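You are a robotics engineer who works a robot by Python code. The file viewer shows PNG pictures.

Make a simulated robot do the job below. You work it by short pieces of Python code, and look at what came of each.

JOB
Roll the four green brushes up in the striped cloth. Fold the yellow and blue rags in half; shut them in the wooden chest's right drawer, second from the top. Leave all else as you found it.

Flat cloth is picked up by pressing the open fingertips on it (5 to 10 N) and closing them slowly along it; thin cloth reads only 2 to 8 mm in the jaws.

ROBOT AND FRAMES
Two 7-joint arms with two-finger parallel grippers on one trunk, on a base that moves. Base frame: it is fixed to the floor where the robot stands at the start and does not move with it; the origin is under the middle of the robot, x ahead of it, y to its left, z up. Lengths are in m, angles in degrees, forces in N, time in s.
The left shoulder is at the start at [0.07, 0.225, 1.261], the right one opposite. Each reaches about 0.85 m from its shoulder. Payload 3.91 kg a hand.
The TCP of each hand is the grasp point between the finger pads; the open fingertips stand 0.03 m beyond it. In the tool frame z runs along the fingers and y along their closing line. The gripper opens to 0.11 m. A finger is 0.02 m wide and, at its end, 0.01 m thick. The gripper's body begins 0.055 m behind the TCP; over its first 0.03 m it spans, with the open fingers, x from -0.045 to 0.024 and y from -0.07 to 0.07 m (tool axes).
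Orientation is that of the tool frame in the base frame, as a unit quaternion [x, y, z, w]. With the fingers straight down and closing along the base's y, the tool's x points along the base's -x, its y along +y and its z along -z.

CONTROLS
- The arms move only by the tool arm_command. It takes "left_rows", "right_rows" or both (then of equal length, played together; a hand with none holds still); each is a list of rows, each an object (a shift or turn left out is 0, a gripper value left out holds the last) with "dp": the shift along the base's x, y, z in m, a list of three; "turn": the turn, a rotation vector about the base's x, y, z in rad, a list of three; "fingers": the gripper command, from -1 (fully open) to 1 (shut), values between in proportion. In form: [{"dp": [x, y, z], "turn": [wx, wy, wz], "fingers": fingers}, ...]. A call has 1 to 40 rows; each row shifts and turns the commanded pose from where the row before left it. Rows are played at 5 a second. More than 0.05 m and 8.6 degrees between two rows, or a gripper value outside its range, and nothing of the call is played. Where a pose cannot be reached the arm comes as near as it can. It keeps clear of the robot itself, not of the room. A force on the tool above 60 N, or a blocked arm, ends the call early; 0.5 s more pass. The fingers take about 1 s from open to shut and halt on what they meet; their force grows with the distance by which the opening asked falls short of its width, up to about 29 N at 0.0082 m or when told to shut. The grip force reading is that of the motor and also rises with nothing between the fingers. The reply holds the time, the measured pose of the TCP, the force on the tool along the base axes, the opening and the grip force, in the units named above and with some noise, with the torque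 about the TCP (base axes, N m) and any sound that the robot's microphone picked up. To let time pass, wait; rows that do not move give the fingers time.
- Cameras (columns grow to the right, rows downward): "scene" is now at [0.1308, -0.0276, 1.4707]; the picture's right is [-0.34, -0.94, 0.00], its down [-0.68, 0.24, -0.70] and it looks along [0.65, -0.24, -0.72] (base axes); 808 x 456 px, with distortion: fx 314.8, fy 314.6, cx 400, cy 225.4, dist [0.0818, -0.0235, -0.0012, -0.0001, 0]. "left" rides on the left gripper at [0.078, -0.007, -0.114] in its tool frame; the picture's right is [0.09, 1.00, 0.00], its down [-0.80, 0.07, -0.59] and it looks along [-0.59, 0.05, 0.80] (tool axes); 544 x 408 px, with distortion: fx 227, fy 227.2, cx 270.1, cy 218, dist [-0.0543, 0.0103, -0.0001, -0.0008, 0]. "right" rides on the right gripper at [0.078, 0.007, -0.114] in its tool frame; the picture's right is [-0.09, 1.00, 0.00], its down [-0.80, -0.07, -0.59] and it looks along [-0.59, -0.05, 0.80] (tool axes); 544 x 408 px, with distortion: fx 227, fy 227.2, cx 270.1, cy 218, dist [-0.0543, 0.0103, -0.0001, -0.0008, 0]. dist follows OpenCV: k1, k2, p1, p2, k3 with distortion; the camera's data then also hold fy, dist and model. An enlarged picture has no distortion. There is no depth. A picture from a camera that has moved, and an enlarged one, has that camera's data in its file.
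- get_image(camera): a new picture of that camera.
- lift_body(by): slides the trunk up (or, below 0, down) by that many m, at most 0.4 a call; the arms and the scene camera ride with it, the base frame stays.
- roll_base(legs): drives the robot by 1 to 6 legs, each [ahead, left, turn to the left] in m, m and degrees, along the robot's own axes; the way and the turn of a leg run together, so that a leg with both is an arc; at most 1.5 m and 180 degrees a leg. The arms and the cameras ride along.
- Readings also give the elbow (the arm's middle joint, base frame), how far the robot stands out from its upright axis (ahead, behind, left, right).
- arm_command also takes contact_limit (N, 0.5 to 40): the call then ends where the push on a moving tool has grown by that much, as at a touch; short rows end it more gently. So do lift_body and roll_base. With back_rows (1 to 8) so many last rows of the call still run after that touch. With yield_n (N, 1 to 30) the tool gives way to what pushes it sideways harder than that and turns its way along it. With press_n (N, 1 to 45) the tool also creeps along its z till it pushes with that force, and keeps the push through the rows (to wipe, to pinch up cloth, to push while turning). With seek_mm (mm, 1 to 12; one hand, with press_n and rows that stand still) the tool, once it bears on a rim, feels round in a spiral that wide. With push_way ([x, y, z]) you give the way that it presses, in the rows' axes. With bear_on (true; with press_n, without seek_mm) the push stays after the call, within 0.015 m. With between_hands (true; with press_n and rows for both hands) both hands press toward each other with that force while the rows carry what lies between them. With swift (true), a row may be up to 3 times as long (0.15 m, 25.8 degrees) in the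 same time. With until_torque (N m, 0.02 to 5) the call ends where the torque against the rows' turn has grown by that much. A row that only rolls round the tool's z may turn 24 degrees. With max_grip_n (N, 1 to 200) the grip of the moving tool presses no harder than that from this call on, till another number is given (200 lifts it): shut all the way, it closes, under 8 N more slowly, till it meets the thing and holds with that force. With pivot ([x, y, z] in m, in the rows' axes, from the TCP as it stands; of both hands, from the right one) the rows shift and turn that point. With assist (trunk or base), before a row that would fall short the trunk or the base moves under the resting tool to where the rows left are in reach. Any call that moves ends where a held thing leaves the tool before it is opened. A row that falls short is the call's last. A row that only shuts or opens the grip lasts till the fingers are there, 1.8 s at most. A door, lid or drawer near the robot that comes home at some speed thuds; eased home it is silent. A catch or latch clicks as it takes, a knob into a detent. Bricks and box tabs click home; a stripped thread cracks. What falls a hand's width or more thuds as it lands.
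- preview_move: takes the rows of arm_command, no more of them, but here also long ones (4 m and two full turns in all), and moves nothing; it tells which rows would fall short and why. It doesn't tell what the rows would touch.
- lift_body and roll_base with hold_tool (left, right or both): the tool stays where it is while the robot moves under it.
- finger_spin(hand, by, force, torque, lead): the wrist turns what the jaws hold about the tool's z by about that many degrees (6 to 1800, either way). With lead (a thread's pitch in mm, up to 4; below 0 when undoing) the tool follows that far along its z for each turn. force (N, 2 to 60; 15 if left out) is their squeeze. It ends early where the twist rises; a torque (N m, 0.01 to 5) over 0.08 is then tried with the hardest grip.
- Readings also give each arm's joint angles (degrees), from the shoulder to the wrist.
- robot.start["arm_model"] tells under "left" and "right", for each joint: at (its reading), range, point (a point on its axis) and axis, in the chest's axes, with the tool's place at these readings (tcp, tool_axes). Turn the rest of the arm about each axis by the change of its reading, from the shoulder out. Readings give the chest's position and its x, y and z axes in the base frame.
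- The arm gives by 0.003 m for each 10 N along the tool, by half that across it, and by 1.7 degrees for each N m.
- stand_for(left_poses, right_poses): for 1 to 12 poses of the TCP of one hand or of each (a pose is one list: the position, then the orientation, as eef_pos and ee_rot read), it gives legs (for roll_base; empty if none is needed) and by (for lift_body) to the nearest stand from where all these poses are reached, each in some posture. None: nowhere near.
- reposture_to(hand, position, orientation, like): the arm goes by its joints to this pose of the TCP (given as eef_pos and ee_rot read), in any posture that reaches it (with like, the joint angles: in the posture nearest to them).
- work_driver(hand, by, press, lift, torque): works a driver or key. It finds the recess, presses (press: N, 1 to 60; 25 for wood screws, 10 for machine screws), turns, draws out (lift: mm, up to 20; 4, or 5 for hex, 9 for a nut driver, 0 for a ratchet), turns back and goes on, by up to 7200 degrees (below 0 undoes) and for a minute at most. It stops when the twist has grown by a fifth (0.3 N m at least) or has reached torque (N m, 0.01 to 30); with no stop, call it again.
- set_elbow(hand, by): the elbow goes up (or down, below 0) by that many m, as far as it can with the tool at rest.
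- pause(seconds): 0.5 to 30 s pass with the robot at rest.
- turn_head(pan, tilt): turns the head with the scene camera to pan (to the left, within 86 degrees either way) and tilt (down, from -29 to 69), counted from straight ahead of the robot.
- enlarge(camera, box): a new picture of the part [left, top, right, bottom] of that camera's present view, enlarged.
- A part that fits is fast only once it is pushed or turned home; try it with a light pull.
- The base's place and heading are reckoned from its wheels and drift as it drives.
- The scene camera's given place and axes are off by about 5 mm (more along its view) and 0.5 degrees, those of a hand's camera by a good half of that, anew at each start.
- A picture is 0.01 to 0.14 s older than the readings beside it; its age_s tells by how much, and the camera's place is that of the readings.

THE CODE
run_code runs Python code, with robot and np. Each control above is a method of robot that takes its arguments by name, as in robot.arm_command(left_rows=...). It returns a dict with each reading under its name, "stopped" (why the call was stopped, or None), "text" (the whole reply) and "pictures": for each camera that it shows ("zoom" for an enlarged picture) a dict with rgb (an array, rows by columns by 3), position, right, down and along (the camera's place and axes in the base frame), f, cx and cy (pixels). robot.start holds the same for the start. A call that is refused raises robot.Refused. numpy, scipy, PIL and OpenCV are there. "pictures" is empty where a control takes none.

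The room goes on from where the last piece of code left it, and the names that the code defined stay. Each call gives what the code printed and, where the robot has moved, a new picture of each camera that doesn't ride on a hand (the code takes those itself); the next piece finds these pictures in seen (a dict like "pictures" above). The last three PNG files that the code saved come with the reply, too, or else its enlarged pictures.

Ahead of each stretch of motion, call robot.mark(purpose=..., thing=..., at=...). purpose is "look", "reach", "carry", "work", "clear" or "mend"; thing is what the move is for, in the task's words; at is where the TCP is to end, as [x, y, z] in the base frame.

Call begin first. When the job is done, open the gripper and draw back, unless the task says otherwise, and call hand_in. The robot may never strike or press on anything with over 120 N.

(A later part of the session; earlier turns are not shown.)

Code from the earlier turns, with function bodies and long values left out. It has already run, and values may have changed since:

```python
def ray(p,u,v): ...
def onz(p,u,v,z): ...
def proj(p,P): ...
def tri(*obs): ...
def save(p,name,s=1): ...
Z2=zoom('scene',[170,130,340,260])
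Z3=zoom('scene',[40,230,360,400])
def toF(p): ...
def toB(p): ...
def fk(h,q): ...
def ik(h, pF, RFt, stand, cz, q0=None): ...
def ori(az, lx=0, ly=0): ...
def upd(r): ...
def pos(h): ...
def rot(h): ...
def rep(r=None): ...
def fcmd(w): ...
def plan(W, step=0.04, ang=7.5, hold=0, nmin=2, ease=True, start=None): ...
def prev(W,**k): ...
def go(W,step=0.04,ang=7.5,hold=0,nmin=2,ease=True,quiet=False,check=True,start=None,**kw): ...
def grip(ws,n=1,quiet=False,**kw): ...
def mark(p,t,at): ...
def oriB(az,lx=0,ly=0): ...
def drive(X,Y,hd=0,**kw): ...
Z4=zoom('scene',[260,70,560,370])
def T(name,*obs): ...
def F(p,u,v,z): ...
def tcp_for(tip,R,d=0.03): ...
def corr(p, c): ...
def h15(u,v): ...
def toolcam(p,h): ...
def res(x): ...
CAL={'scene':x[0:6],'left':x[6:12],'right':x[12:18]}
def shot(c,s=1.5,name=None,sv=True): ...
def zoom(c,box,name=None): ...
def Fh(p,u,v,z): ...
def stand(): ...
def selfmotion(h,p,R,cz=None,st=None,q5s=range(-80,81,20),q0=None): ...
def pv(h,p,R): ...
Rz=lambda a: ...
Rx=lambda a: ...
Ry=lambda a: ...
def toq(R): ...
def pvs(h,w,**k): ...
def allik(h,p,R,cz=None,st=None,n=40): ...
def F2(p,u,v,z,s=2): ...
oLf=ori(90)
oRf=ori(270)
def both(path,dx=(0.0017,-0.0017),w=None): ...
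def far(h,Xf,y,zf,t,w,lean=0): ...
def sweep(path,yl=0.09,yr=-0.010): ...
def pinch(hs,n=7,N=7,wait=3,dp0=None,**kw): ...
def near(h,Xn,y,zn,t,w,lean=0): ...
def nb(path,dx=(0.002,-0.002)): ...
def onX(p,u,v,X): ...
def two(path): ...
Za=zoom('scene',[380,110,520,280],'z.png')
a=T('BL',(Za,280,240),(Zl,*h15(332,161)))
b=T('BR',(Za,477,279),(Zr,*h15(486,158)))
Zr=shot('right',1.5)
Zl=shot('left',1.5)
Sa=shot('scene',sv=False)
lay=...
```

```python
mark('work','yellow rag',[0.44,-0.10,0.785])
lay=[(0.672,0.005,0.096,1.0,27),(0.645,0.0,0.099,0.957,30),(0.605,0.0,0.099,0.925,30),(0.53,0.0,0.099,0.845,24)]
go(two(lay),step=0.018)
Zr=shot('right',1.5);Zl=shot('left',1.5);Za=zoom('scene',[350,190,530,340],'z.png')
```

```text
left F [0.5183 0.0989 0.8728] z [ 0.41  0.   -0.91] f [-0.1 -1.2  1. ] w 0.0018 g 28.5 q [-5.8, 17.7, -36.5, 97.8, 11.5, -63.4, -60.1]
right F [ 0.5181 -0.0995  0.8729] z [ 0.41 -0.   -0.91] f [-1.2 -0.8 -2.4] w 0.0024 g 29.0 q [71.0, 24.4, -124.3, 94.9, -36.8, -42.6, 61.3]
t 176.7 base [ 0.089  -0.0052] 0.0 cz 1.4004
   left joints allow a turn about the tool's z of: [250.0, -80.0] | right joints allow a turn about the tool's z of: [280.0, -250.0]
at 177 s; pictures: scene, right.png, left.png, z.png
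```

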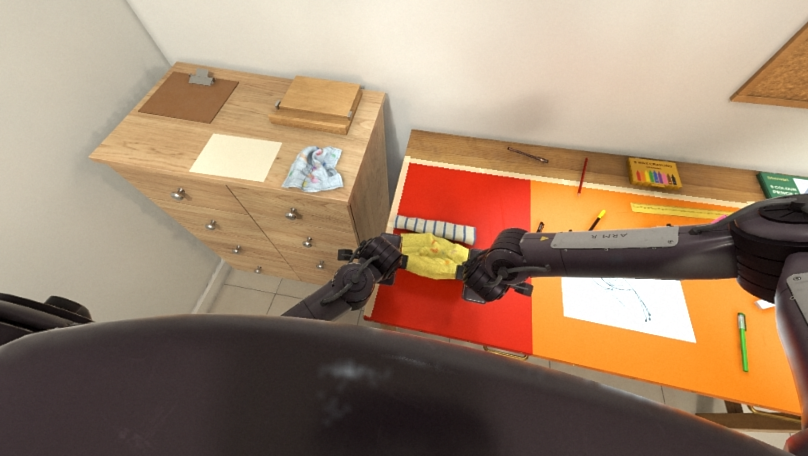

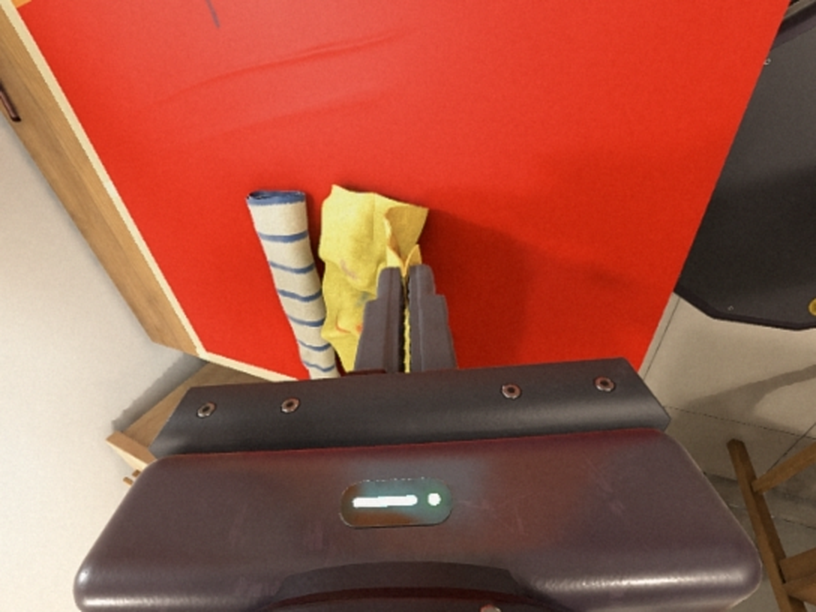

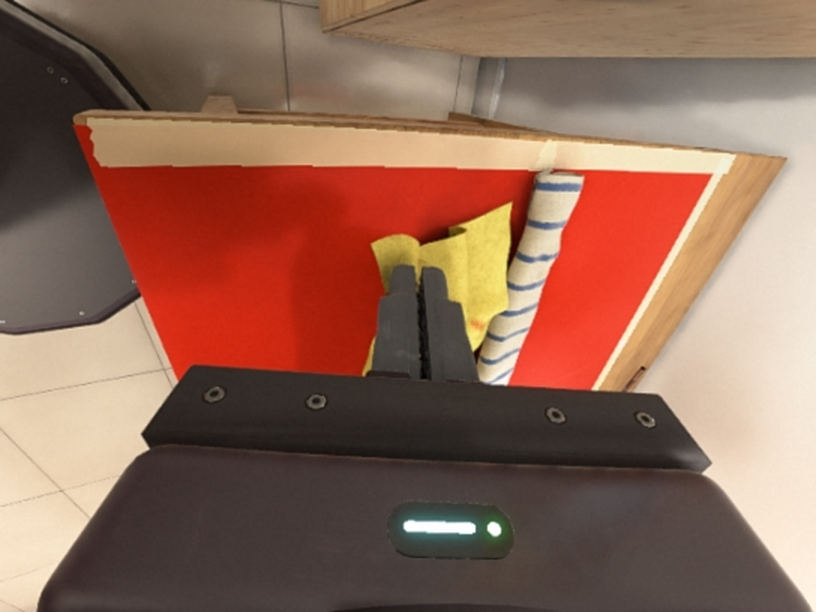

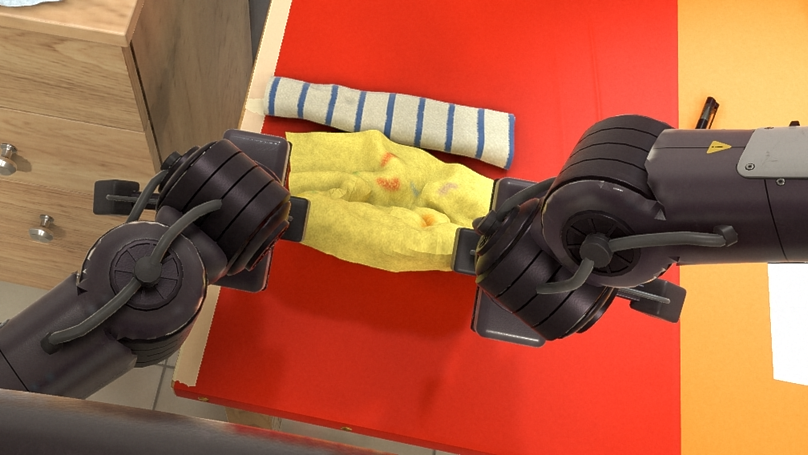

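```python
go(two([(0.468,0.0,0.100,0.788,12),(0.436,0.0,0.101,0.757,0)]),step=[0.018,0.012])
Zr=shot('right',1.5);Zl=shot('left',1.5);Za=zoom('scene',[350,190,530,340],'z.png')
```

```text
left F [0.4361 0.1004 0.7883] z [ 0. -0. -1.] f [0.4 0.  3.1] w 0.0018 g 29.2 q [-10.1, 5.9, -23.5, 84.9, -4.1, -72.9, -61.5]
right F [ 0.4361 -0.1011  0.7871] z [-0.  0. -1.] f [ 1.   1.7 -2.8] w 0.0024 g 29.1 q [60.4, 19.0, -122.3, 79.5, -43.6, -20.5, 59.8]
t 178.8 base [ 0.089  -0.0052] 0.0 cz 1.4
   left joints allow a turn about the tool's z of: [250.0, -80.0] | right joints allow a turn about the tool's z of: [270.0, -250.0]
at 179 s; pictures: scene, right.png, left.png, z.png
```

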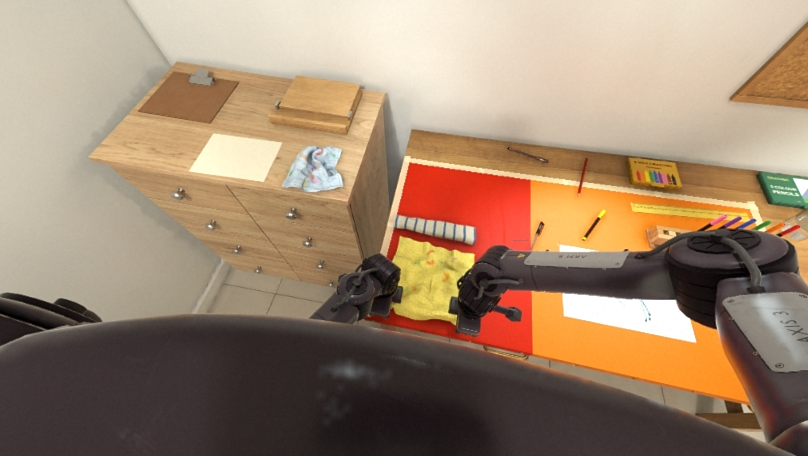

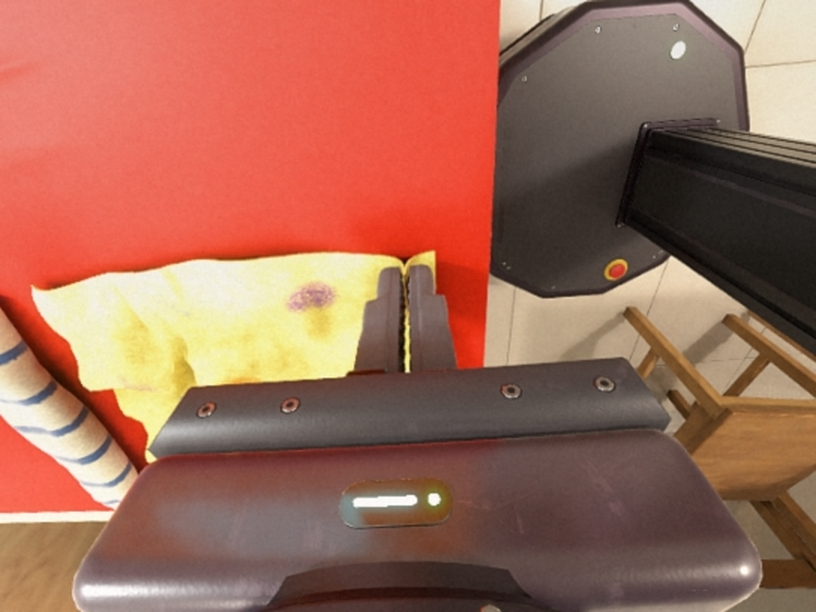

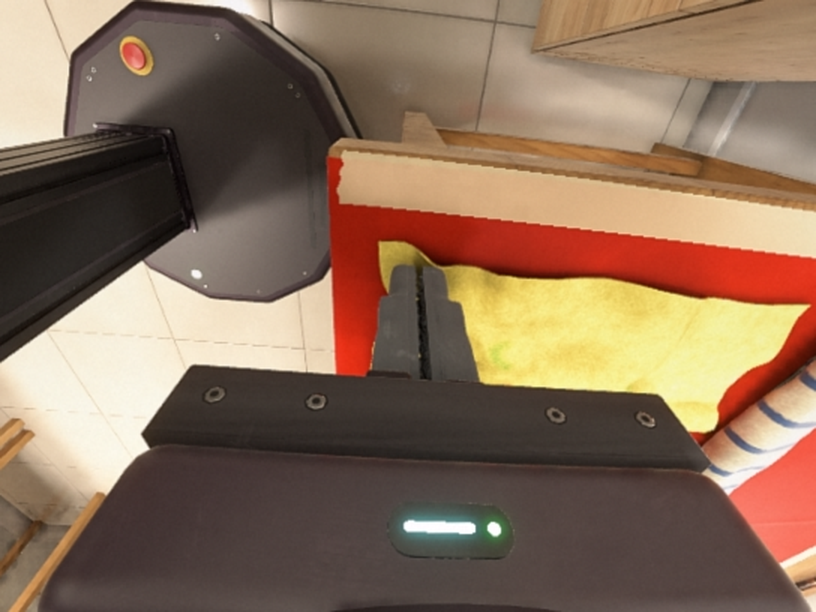

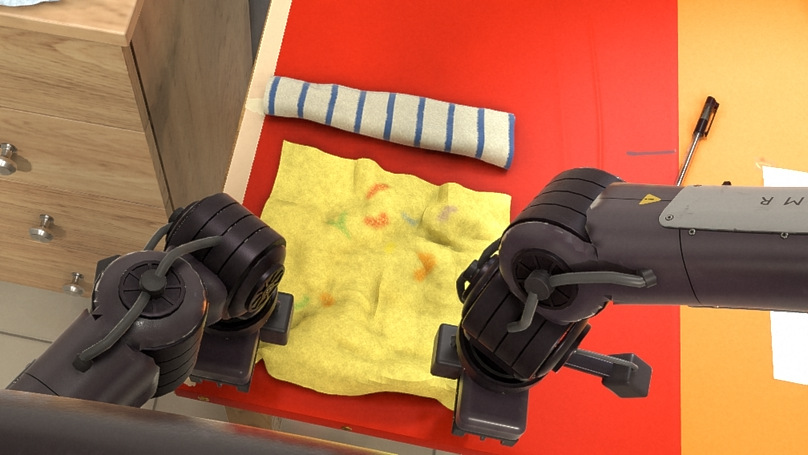

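```python
Zk=zoom('scene',[250,130,400,280],'zk.png')
Z3c=corr(Z3,CAL['scene']);Z2c=corr(Z2,CAL['scene']);Z4c=corr(Z4,CAL['scene'])
save(Z2,'z2.png')
```

```text
at 179 s; pictures: zk.png, z2.png
```

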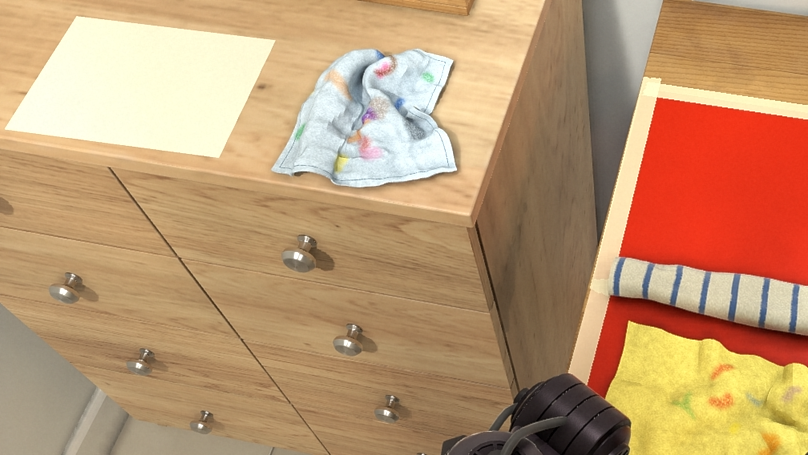

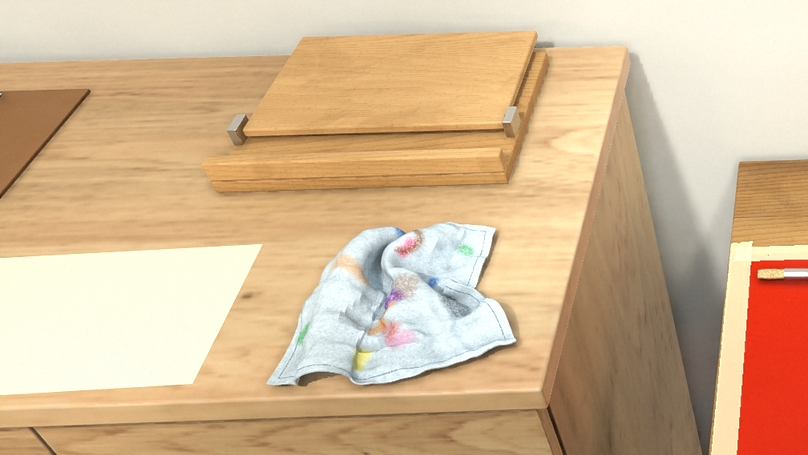

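```python
T('chest corner',(Zk,472,216),(Z2c,541,392),(Z4c,172,178))
T('knob1',(Zk,298,260),(Z3c,467,127),(Z4c,78,216))
T('knob2',(Zk,347,346),(Z3c,530,224),(Z4c,129,268))
T('knob2 base',(Zk,354,329),(Z3c,535,207))
T('knob3',(Zk,387,415),(Z3c,580,302))
T('blue NL',(Zk,272,170),(Z2c,267,385),(Z4c,42,162));T('blue NR',(Zk,458,169),(Z2c,516,341),(Z4c,158,167));T('blue FR',(Zk,454,59),(Z2c,496,227),(Z4c,168,95))
T('paper NR',(Zk,219,157),(Z2c,193,383));T('paper FR',(Zk,275,40),(Z2c,262,244))
T('easel NR',(Zk,469,14),(Z2c,508,183))
T('gap x',(Zk,180,259),(Z3c,338,164));T('gap x2',(Zk,243,341),(Z3c,415,252));T('right 1/2',(Zk,494,315),(Z3c,672,151))
print('knob dia',np.linalg.norm(onX(Zk,332,345,0.625)-onX(Zk,362,348,0.625)))
```

```text
chest corner [0.6867 0.2585 0.8554] [0.0097, 0.0012, 0.0106]
knob1 [0.6424 0.4382 0.774 ] [0.0025, 0.0017, 0.0016]
knob2 [0.6352 0.4317 0.5975] [0.0019, 0.0025, 0.0019]
knob2 base [0.6606 0.4347 0.5893] [0.0016, 0.0016]
knob3 [0.6298 0.4266 0.405 ] [0.0012, 0.0012]
blue NL [0.6615 0.4321 0.8963] [0.0013, 0.0012, 0.0006]
blue NR [0.6925 0.2664 0.8982] [0.0029, 0.003, 0.0054]
blue FR [0.8218 0.3096 0.8991] [0.002, 0.0015, 0.0005]
paper NR [0.6648 0.4838 0.8976] [0.0015, 0.0015]
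paper FR [0.8102 0.4891 0.8981] [0.0017, 0.0017]
easel NR [0.8875 0.3156 0.8928] [0.0013, 0.0013]
gap x [0.6565 0.6067 0.6958] [0.0012, 0.0012]
gap x2 [0.6512 0.6003 0.5107] [0.0008, 0.0008]
right 1/2 [0.6537 0.2496 0.7054] [0.0008, 0.0008]
knob dia 0.0386939290849073
at 179 s; pictures: none, as the robot has not moved
```

```python
mark('clear','yellow rag',[0.45,-0.08,0.84])
st={'left':(np.array([0.436,0.1007,0.787]),oLf)}
W={'left':[far('left',0.438,0.101,0.7545,0,0.012),far('left',0.439,0.101,0.754,0,0.038)],'right':[far('right',0.438,-0.101,0.7545,0,0.014),far('right',0.440,-0.101,0.754,0,0.044)]}
go(W,step=0.003,hold=2,start=st,quiet=True)
oK=ori(180,55)
mark('reach','second right drawer knob',[0.60,0.43,0.61])
W={'left':[([0.42,0.105,0.815],oLf,0.04),([0.45,0.26,0.86],ori(125,25),0.05),([0.535,0.428,0.855],oK,0.062)],
   'right':[([0.42,-0.101,0.815],oRf,0.044),([0.44,-0.09,0.84],oRf),([0.47,-0.08,0.84],oRf)]}
go(W,step=[0.015,0.04,0.04])
r=upd(robot.lift_body(by=-0.2,hold_tool='right'));rep(r)
Zl=shot('left',2);Zr=shot('right',1.5);Za=zoom('scene',[330,130,560,340],'z.png')
```

```text
left F [0.5348 0.428  0.8539] z [ 0.82  0.   -0.57] f [ 0.  -0.4  0.9] w 0.0605 g 0.1 q [-6.7, -3.3, 49.4, 77.1, -43.0, -18.8, -13.9]
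right F [ 0.4697 -0.0794  0.8403] z [ 0.   -0.01 -1.  ] f [-2.3 -1.1 -1.3] w 0.0448 g 0.0 q [66.3, 18.1, -117.9, 82.7, -52.2, -18.5, 63.8]
t 186.1 base [ 0.089  -0.0052] 0.0 cz 1.4003
   left joints allow a turn about the tool's z of: [240.0, -70.0] | right joints allow a turn about the tool's z of: [280.0, -250.0]
left F [0.5338 0.4279 0.6552] z [ 0.82  0.   -0.57] f [ 0.1 -0.4  1.4] w 0.0605 g 0.1 q [-6.9, -3.3, 49.4, 77.5, -43.1, -18.9, -13.5]
right F [ 0.4691 -0.0794  0.8415] z [ 0. -0. -1.] f [ 2.2  1.9 -0.3] w 0.0448 g 0.2 q [87.6, 27.4, -105.8, 111.1, -75.1, -8.4, 82.6]
t 189.6 base [ 0.089  -0.0052] 0.0 cz 1.1999
at 190 s; pictures: scene, left.png, right.png, z.png
```

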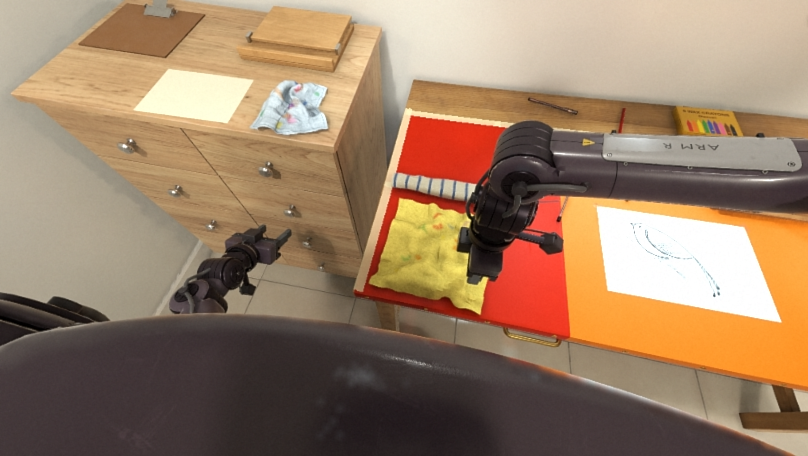

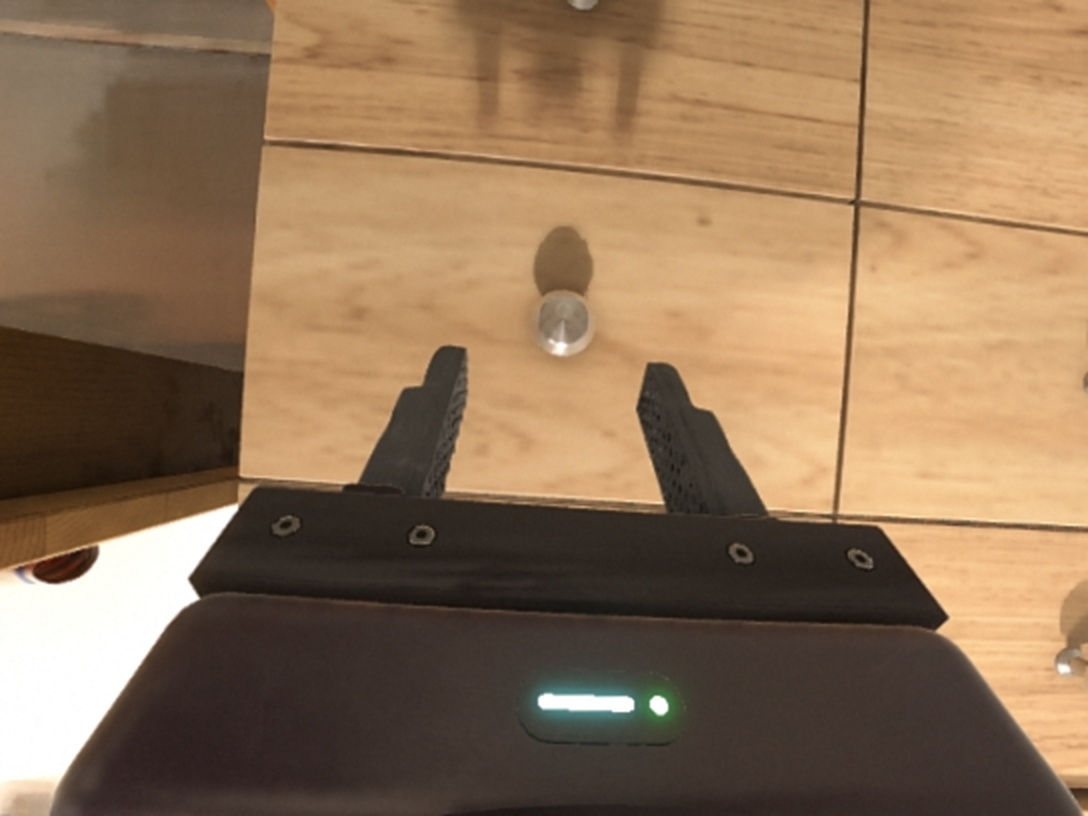

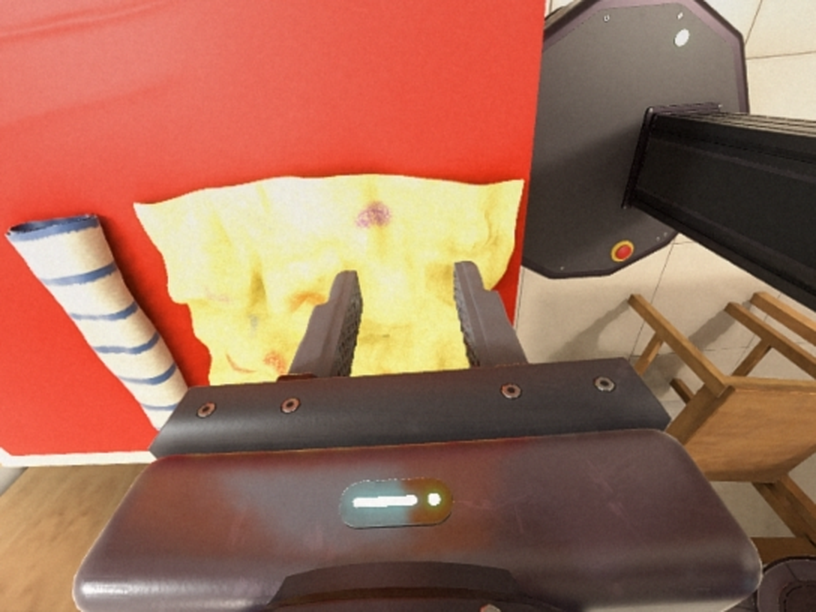

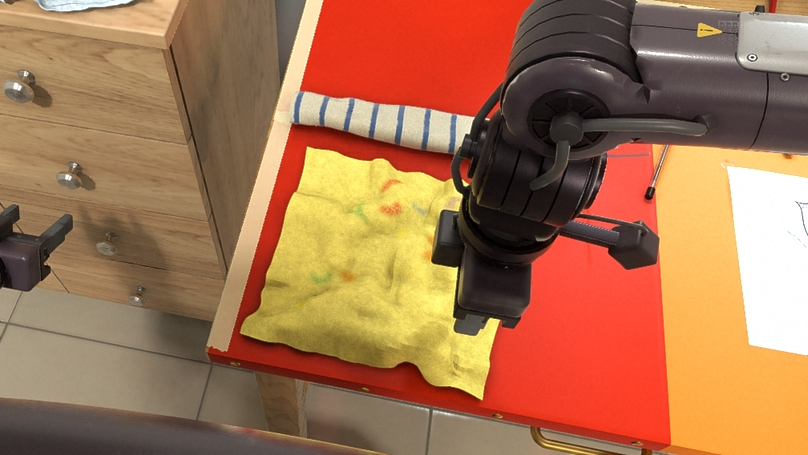

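```python
def h2(u,v): return ((u+0.5)/2-0.5,(v+0.5)/2-0.5)
kn=T('knob2',(Zl,*h2(563,321)),(Za,68,181),(Zk,347,347))
T('gap up',(Zl,*h2(837,519)),(Zk,180,259));T('gap low',(Zl,*h2(858,203)),(Zk,243,341))
for n,uv in {'R low':(264,141),'R up':(239,480),'L low':(858,203),'L up':(837,519)}.items(): print(n,onX(Zl,*h2(*uv),0.653))
print('dia',np.linalg.norm(onX(Zl,*h2(531,322),kn[0]+0.004)-onX(Zl,*h2(596,325),kn[0]+0.004)))
Zn=zoom('scene',[275,198,305,224],'knob.png')
for n,uv in {'FL':(307,148),'NL':(241,333),'NR':(483,401),'F mid':(410,174),'N mid':(360,365)}.items(): print(n,F(Za,*uv,0.753))
print('FR',Fh(Zr,133,203,0.753),'NR',Fh(Zr,523,180,0.753))
```

```text
knob2 [0.6323 0.4334 0.6001] [0.0022, 0.0006, 0.0017]
gap up [0.6549 0.6088 0.6967] [0.0017, 0.0017]
gap low [0.6502 0.6027 0.511 ] [0.0018, 0.0018]
R low [0.653  0.2655 0.5106]
R up [0.653  0.2654 0.6975]
L low [0.653  0.607  0.5093]
L up [0.653  0.6095 0.6969]
dia 0.03393932589517338
FL [0.6469 0.1045 0.753 ]
NL [0.4215 0.1224 0.753 ]
NR [ 0.4035 -0.1114  0.753 ]
F mid [ 0.6359 -0.0132  0.753 ]
N mid [0.4138 0.0047 0.753 ]
FR [ 0.6307 -0.1191  0.753 ] NR [ 0.3992 -0.1076  0.753 ]
at 190 s; pictures: knob.png
```

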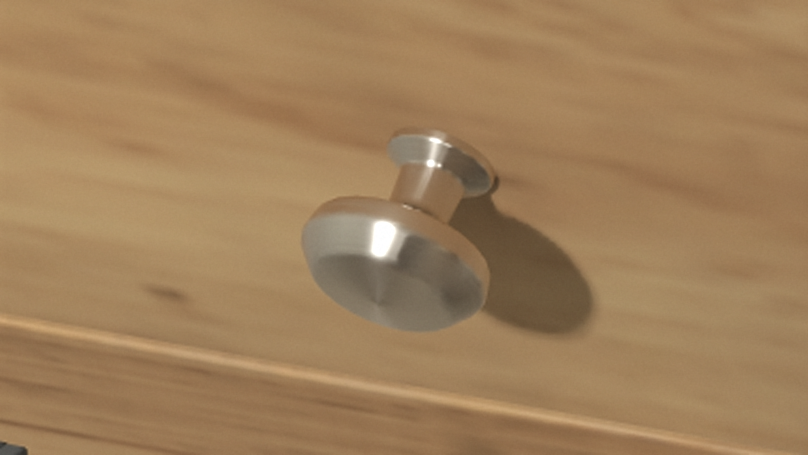

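```python
kn=onX(Zl,*h2(563,322),0.630);print(kn)
tK=np.array([0.632,kn[1]-0.0005,0.6015])-0.017*oK[:,2]
print(pvs('left',[(tK-0.03*oK[:,2],oK),(tK,oK),(tK-[0.33,0,0],oK)]))
go({'left':[(tK-0.03*oK[:,2],oK,0.058),(tK,oK,0.052)]},step=[0.03,0.012])
Zl=shot('left',2)
```

```text
[0.63   0.4353 0.6021]
ok
left F [0.6188 0.4352 0.6108] z [ 0.82 -0.   -0.58] f [0.1 1.1 1.1] w 0.0525 g 0.1 q [8.0, 6.4, 43.1, 50.7, -34.3, -12.7, -20.4]
right F [ 0.4691 -0.0789  0.8406] z [ 0.   -0.01 -1.  ] f [ 1.1 -1.1 -1.6] w 0.0448 g 0.0 q [87.5, 27.4, -105.8, 111.1, -75.1, -8.6, 82.7]
t 191.3 base [ 0.089  -0.0052] 0.0 cz 1.1999
   left joints allow a turn about the tool's z of: [290.0, -330.0]
at 191 s; pictures: scene, left.png
```

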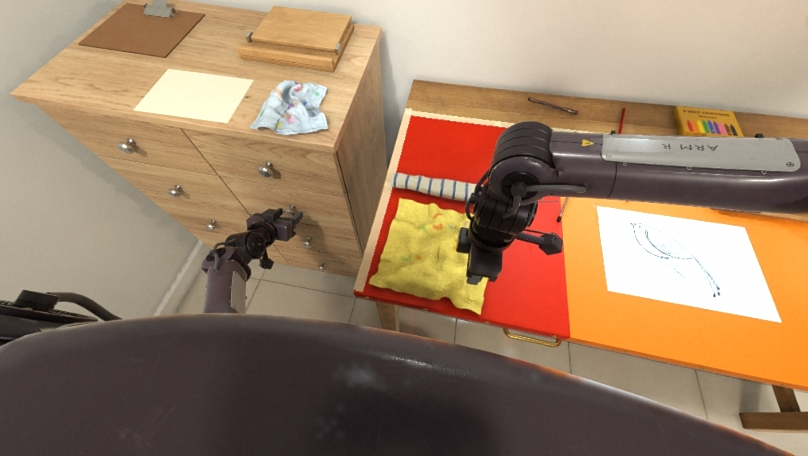

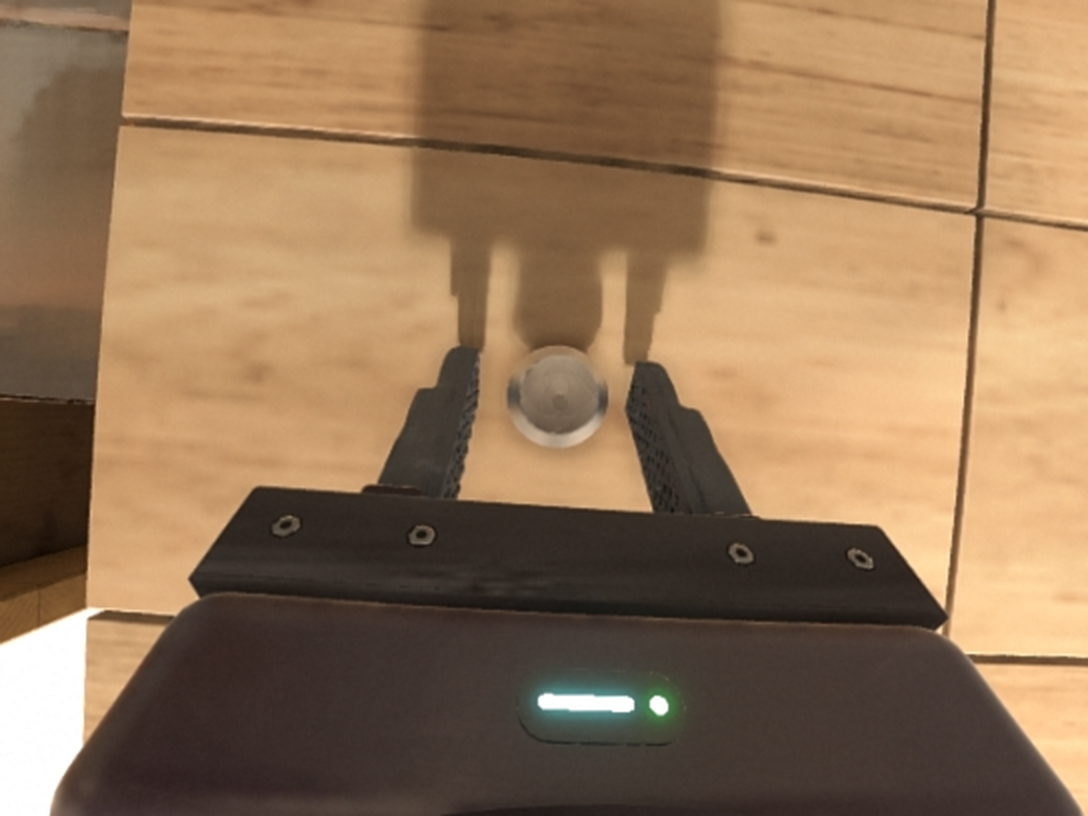

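```python
mark('work','second right drawer',[0.33,0.435,0.611])
grip({'left':0},max_grip_n=200)
p0=pos('left')
r=go({'left':[(p0-[0.03,0,0],rot('left')),(p0-[0.2,0,0],rot('left'))]},step=[0.008,0.025],yield_n=8)
Za=zoom('scene',[150,140,400,330],'z.png')
```

```text
left F [0.6185 0.436  0.6102] z [ 0.82  0.   -0.57] f [0.1 3.1 1. ] w 0.0339 g 29.5 q [8.0, 6.5, 43.1, 50.4, -34.3, -12.2, -20.5]
right F [ 0.4692 -0.0785  0.8405] z [ 0.   -0.01 -1.  ] f [ 1.  -1.3 -1.6] w 0.0448 g 0.2 q [87.5, 27.4, -105.8, 111.1, -75.0, -8.6, 82.6]
t 192.4 base [ 0.0889 -0.0051] 0.0 cz 1.1999
   left joints allow a turn about the tool's z of: [290.0, -330.0]
left F [0.4272 0.436  0.6103] z [ 0.82  0.   -0.57] f [17.4  4.7 -0.1] w 0.0343 g 29.2 q [-18.7, -1.8, 51.2, 73.7, -47.9, -4.9, -14.4]
right F [ 0.47   -0.0784  0.8401] z [ 0.   -0.01 -1.  ] f [ 0.2 -1.9 -4.6] w 0.0448 g 0.0 q [87.5, 27.5, -105.8, 111.2, -75.0, -8.6, 82.6]
t 195.3 base [ 0.089  -0.0052] 0.0 cz 1.1999
   left joints allow a turn about the tool's z of: [240.0, -270.0]
at 195 s; pictures: scene, z.png
```

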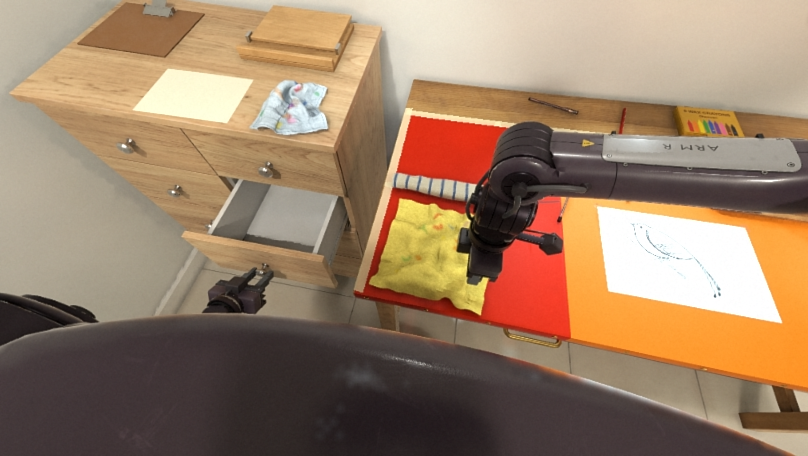

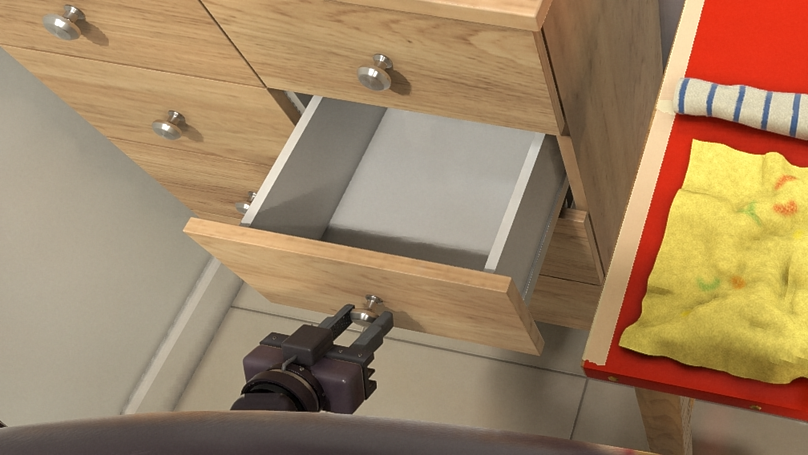

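```python
L=shot('left',1.5)
r=go({'left':[(pos('left')-[0.14,0,0],rot('left'))]},step=0.01,ease=False,contact_limit=12)
Za=zoom('scene',[130,150,380,340],'z.png');L2_=shot('left',1.5,'left2.png')
```

```text
left F [0.2887 0.4362 0.6102] z [ 0.82  0.   -0.57] f [19.4  4.9  2.1] w 0.0343 g 29.4 q [-32.5, -3.7, 56.9, 74.0, -57.0, 7.2, -17.0]
right F [ 0.4697 -0.0785  0.8402] z [ 0.   -0.01 -1.  ] f [ 0.1 -2.  -4.6] w 0.0448 g 0.1 q [87.4, 27.4, -105.9, 111.1, -75.0, -8.6, 82.5]
t 201.3 base [ 0.0891 -0.0052] 0.0 cz 1.2002
   left joints allow a turn about the tool's z of: [240.0, -210.0]
at 201 s; pictures: scene, left.png, z.png, left2.png
```

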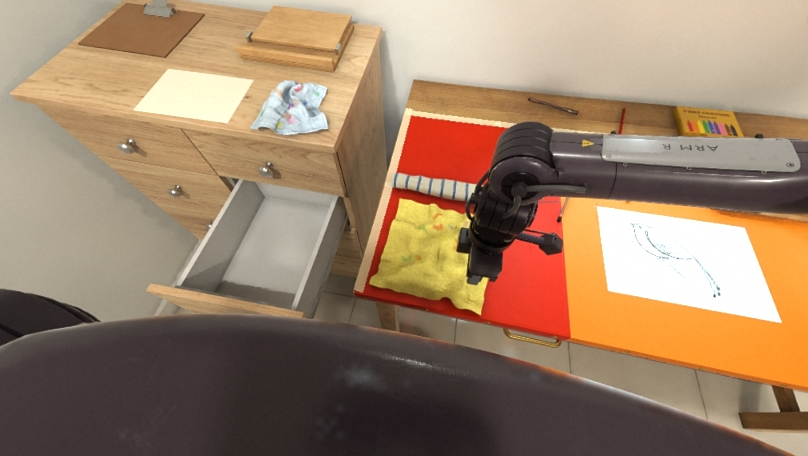

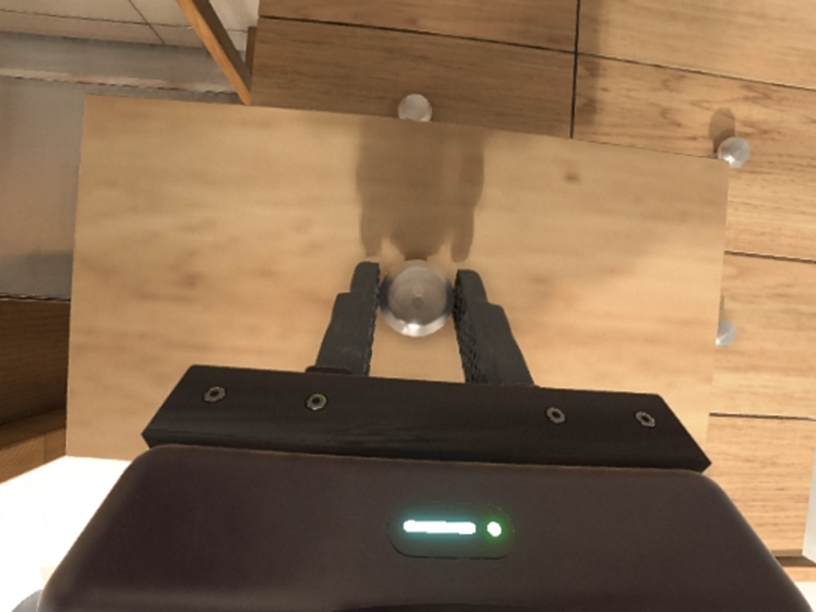

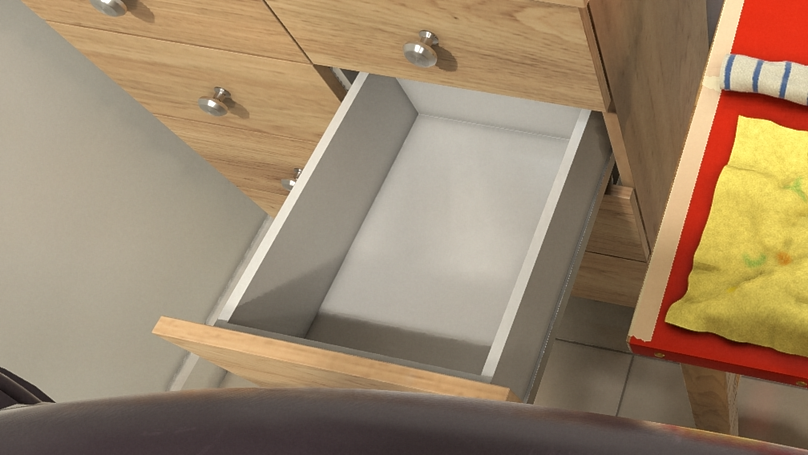

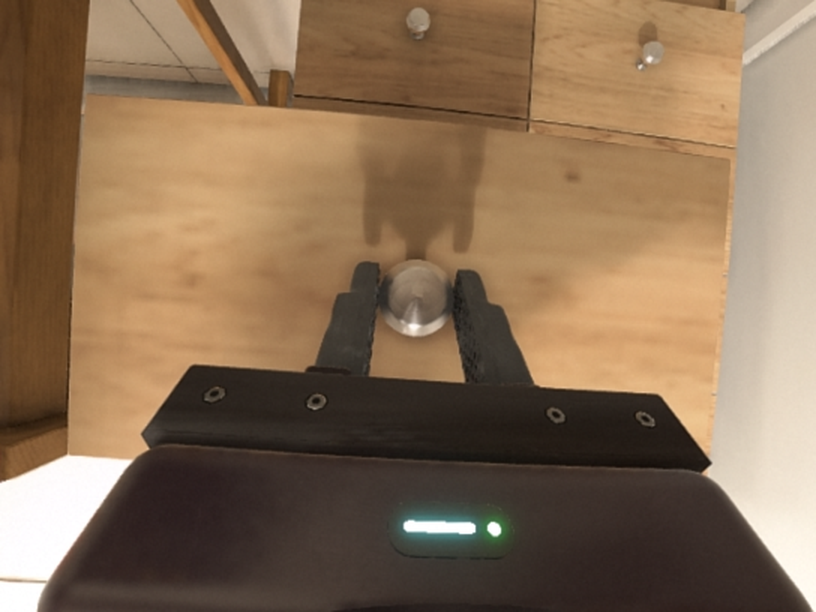

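```python
for z in (0.64,0.65,0.66,0.67,0.68):
    a=F(Za,366,76,z);b=F(Za,228,321,z);c=F(Za,582,111,z);d=F(Za,481,375,z)
    print(z,a[:2],b[:2],c[:2],d[:2],'mid',(a[1]+b[1]+c[1]+d[1])/4,'w',(a[1]+b[1]-c[1]-d[1])/2)
for z in (0.51,0.52,0.53,0.54,0.55): print(z,F(Za,418,113,z),F(Za,306,337,z),F(Za,567,139,z))
print('front top',F(Za,161,318,0.697),F(Za,153,332,0.697),F(Za,509,388,0.697))
```

```text
0.64 [0.6901 0.5858] [0.3667 0.5841] [0.6938 0.3075] [0.367  0.3079] mid 0.4463320988158634 w 0.27725955625756826
0.65 [0.6837 0.5782] [0.3647 0.5765] [0.6874 0.3035] [0.3649 0.304 ] mid 0.4405445892833253 w 0.27356145104440627
0.66 [0.6774 0.5705] [0.3626 0.5689] [0.681  0.2996] [0.3629 0.3   ] mid 0.4347570797507871 w 0.26986334583124416
0.67 [0.671  0.5629] [0.3606 0.5612] [0.6746 0.2957] [0.3609 0.2961] mid 0.4289695702182489 w 0.2661652406180821
0.68 [0.6646 0.5552] [0.3586 0.5536] [0.6682 0.2917] [0.3588 0.2922] mid 0.4231820606857108 w 0.2624671354049203
0.51 [0.7268 0.5842 0.51  ] [0.3941 0.5811 0.51  ] [0.7277 0.3645 0.51  ]
0.52 [0.7209 0.5777 0.52  ] [0.3921 0.5747 0.52  ] [0.7219 0.3605 0.52  ]
0.53 [0.7151 0.5712 0.53  ] [0.39   0.5682 0.53  ] [0.716  0.3565 0.53  ]
0.54 [0.7093 0.5647 0.54  ] [0.388  0.5618 0.54  ] [0.7102 0.3525 0.54  ]
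0.55 [0.7034 0.5582 0.55  ] [0.3859 0.5553 0.55  ] [0.7043 0.3485 0.55  ]
front top [0.3448 0.6049 0.697 ] [0.3307 0.6043 0.697 ] [0.3493 0.2561 0.697 ]
at 201 s; pictures: none, as the robot has not moved
```

```python
r=go({'left':[(pos('left')-[0.03,0,0],rot('left'))]},step=0.005,ease=False,contact_limit=9)
OPEN=p0[0]-pos('left')[0];print(OPEN)
```

```text
STOPPED stopped in row 5 (left hand): the force on the tool changed by as much as was asked; the commanded pose now lies on the row's line, as far along as the tool got
left F [0.2732 0.4362 0.6107] z [ 0.82  0.   -0.57] f [-0.9  2.1  1.3] w 0.0343 g 28.5 q [-33.9, -3.5, 57.0, 73.7, -57.5, 8.2, -17.2]
right F [ 0.4687 -0.0784  0.8405] z [ 0.   -0.01 -1.  ] f [ 1.   0.3 -2.7] w 0.0448 g 0.1 q [87.4, 27.3, -105.9, 110.7, -74.9, -8.5, 82.3]
t 202.7 base [ 0.0848 -0.0026] -0.5 cz 1.2003
   left joints allow a turn about the tool's z of: [240.0, -210.0] | stopped in row 5 (left hand): the force on the tool changed by as much as was asked; the commanded pose now lies on the row's line, as far along as the tool got
0.34536246560978595
at 203 s; pictures: scene
```

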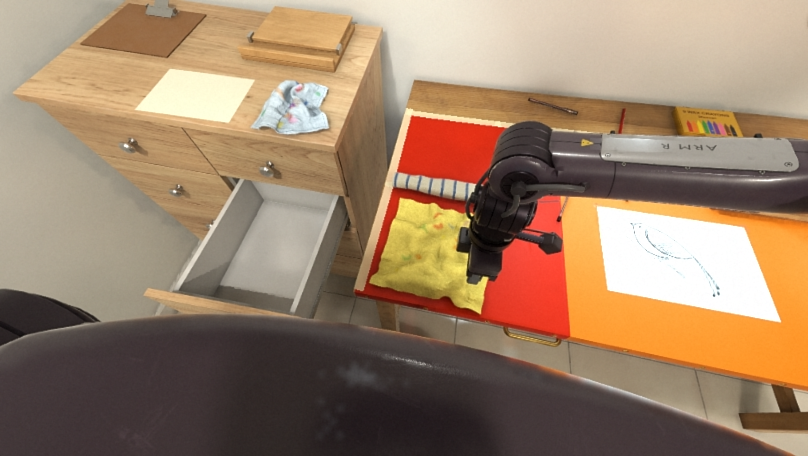

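```python
Za=zoom('scene',[355,185,505,325],'z.png');Zr=shot('right',2)
for t in (0,):
    print(pvs('left',[(pos('left')-0.035*oK[:,2],oK),([0.25,0.41,0.76],ori(170,48)),([0.37,0.25,0.85],ori(125,25)),([0.53,0.07,0.82],ori(86))]))
```

```text
would fall short: row 10, 11, 12, 13, 14, 15, 16, 17 (row 10: the arm would meet the robot's body; short by 0.033 m and 6.0 degrees; another posture of the arm reaches the last pose; with assist the robot looks
at 203 s; pictures: scene, z.png, right.png
```

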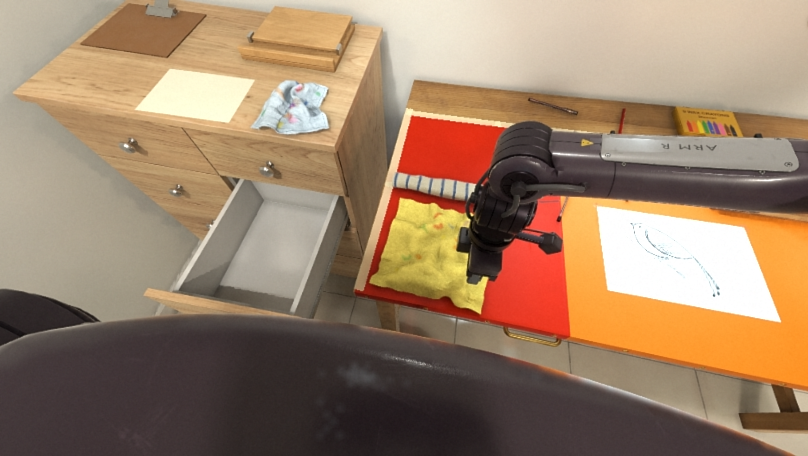

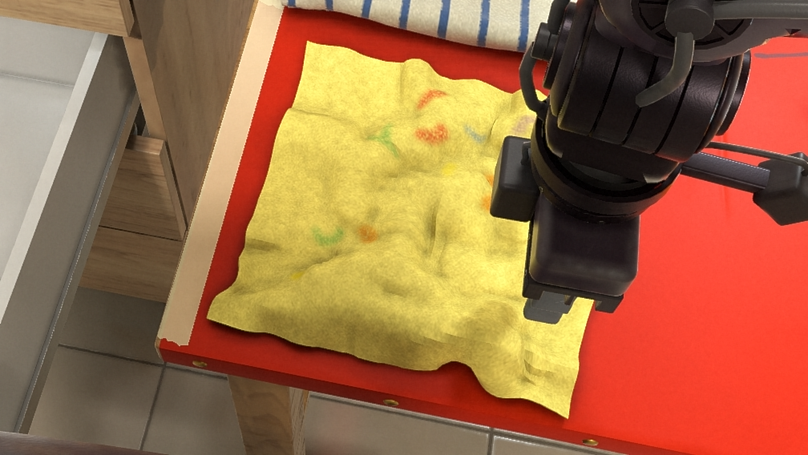

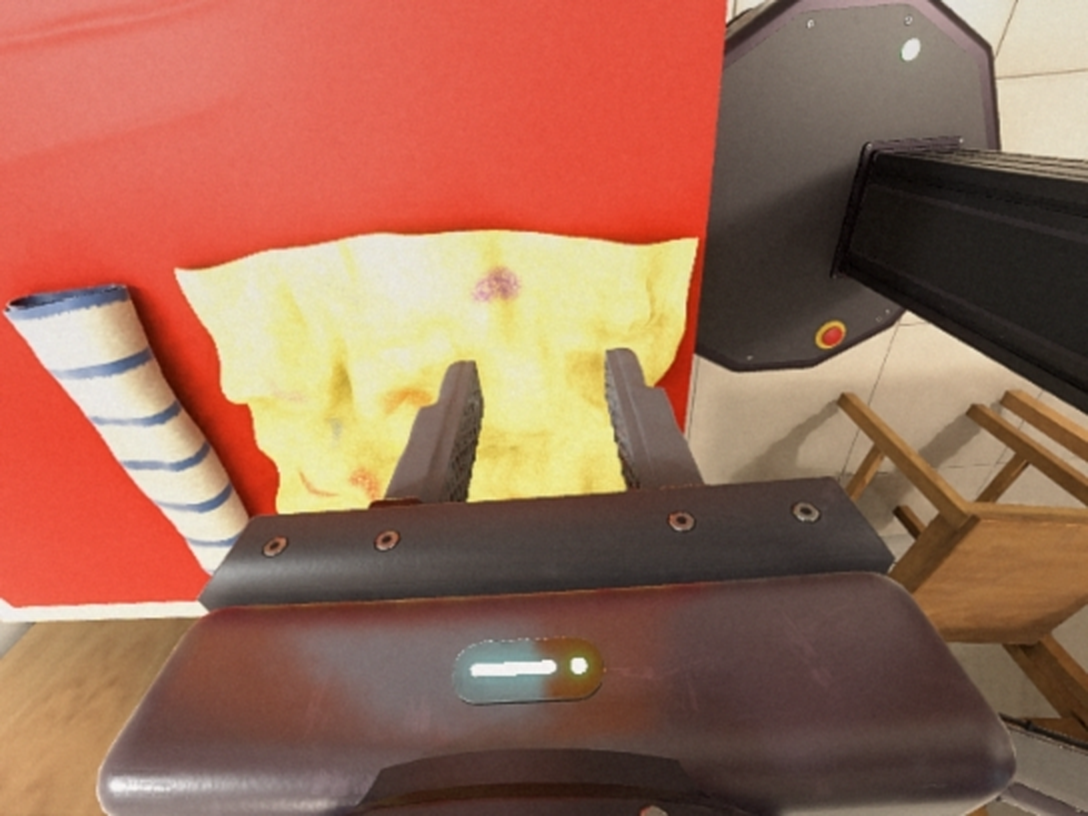

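```python
cs={'FL':F(Za,307,41,0.753),'NL':F(Za,207,319,0.754),'NR':F(Za,567,419,0.754),'NRr':F2(Zr,698,238,0.754),'FR':F2(Zr,175,268,0.753)}
for k,v in cs.items(): print(k,v)
print('far edge',[F(Za,u,v,0.754)[:2].round(3) for u,v in ((380,62),(450,80),(515,93))],'near edge',[F(Za,u,v,0.754)[:2].round(3) for u,v in ((280,338),(360,358),(430,370),(510,400))])
b=(pos('left')-0.035*oK[:,2],oK)
opts={'a':[b,([0.27,0.43,0.75],ori(165,50)),([0.45,0.36,0.83],ori(120,35)),([0.53,0.18,0.85],ori(90,15)),([0.53,0.07,0.82],ori(86))],
'b':[b,([0.27,0.43,0.75],ori(150,45)),([0.42,0.33,0.84],ori(95,20)),([0.52,0.17,0.845],ori(86,5)),([0.53,0.07,0.82],ori(86))],
'c':[b,([0.27,0.43,0.75],ori(165,55)),([0.48,0.36,0.83],ori(110,50)),([0.55,0.18,0.85],ori(90,30)),([0.53,0.07,0.82],ori(86))]}
for k,w in opts.items(): print(k,pvs('left',w))
```

```text
FL [0.6488 0.1048 0.753 ]
NL [0.4206 0.1229 0.754 ]
NR [ 0.4037 -0.11    0.754 ]
NRr [ 0.3992 -0.1082  0.754 ]
FR [ 0.63   -0.1196  0.753 ]
far edge [array([0.641, 0.048]), array([ 0.635, -0.006]), array([ 0.634, -0.054])] near edge [array([0.418, 0.074]), array([0.415, 0.021]), array([ 0.417, -0.023]), array([ 0.408, -0.074])]
a ok
b ok
c ok
at 203 s; pictures: scene
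```

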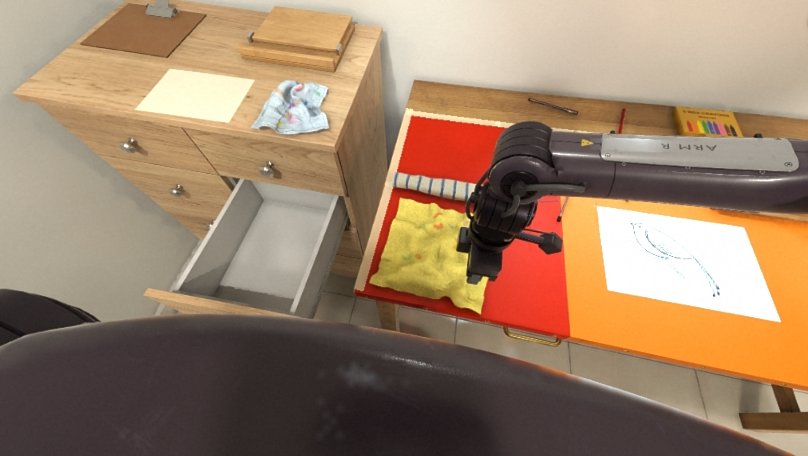

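```python
oLy=ori(85.3);oRy=ori(265.3)
mark('clear','second right drawer knob',b[0])
grip({'left':0.05},quiet=True)
mark('reach','yellow rag',[0.5314,0.072,0.782])
W={'left':[(b[0],oK,0.05),([0.265,0.43,0.75],ori(150,45)),([0.42,0.33,0.84],ori(95,20)),([0.52,0.17,0.845],ori(86,5),0.045),([0.5314,0.072,0.812],oLy,0.045)],
   'right':[(None,),(None,),(None,),([0.505,-0.075,0.83],oRy,0.045),([0.5196,-0.072,0.812],oRy,0.045)]}
go(W,step=[0.02,0.04,0.045,0.045,0.035])
Zr=shot('right',2);Zl=shot('left',2)
```

```text
left F [0.532  0.0716 0.8127] z [ 0.01 -0.   -1.  ] f [-0.9  0.6  0.4] w 0.0441 g 0.1 q [82.9, 25.5, -104.2, 96.0, -73.3, -8.7, 66.0]
right F [ 0.5196 -0.0722  0.8117] z [-0. -0. -1.] f [-0.1  0.7 -2.1] w 0.0448 g 0.0 q [87.1, 22.2, -110.0, 97.6, -69.6, -5.7, 79.2]
t 209.7 base [ 0.089  -0.0014] -0.5 cz 1.2012
   left joints allow a turn about the tool's z of: [260.0, -110.0] | right joints allow a turn about the tool's z of: [100.0, -270.0]
at 210 s; pictures: scene, right.png, left.png
```

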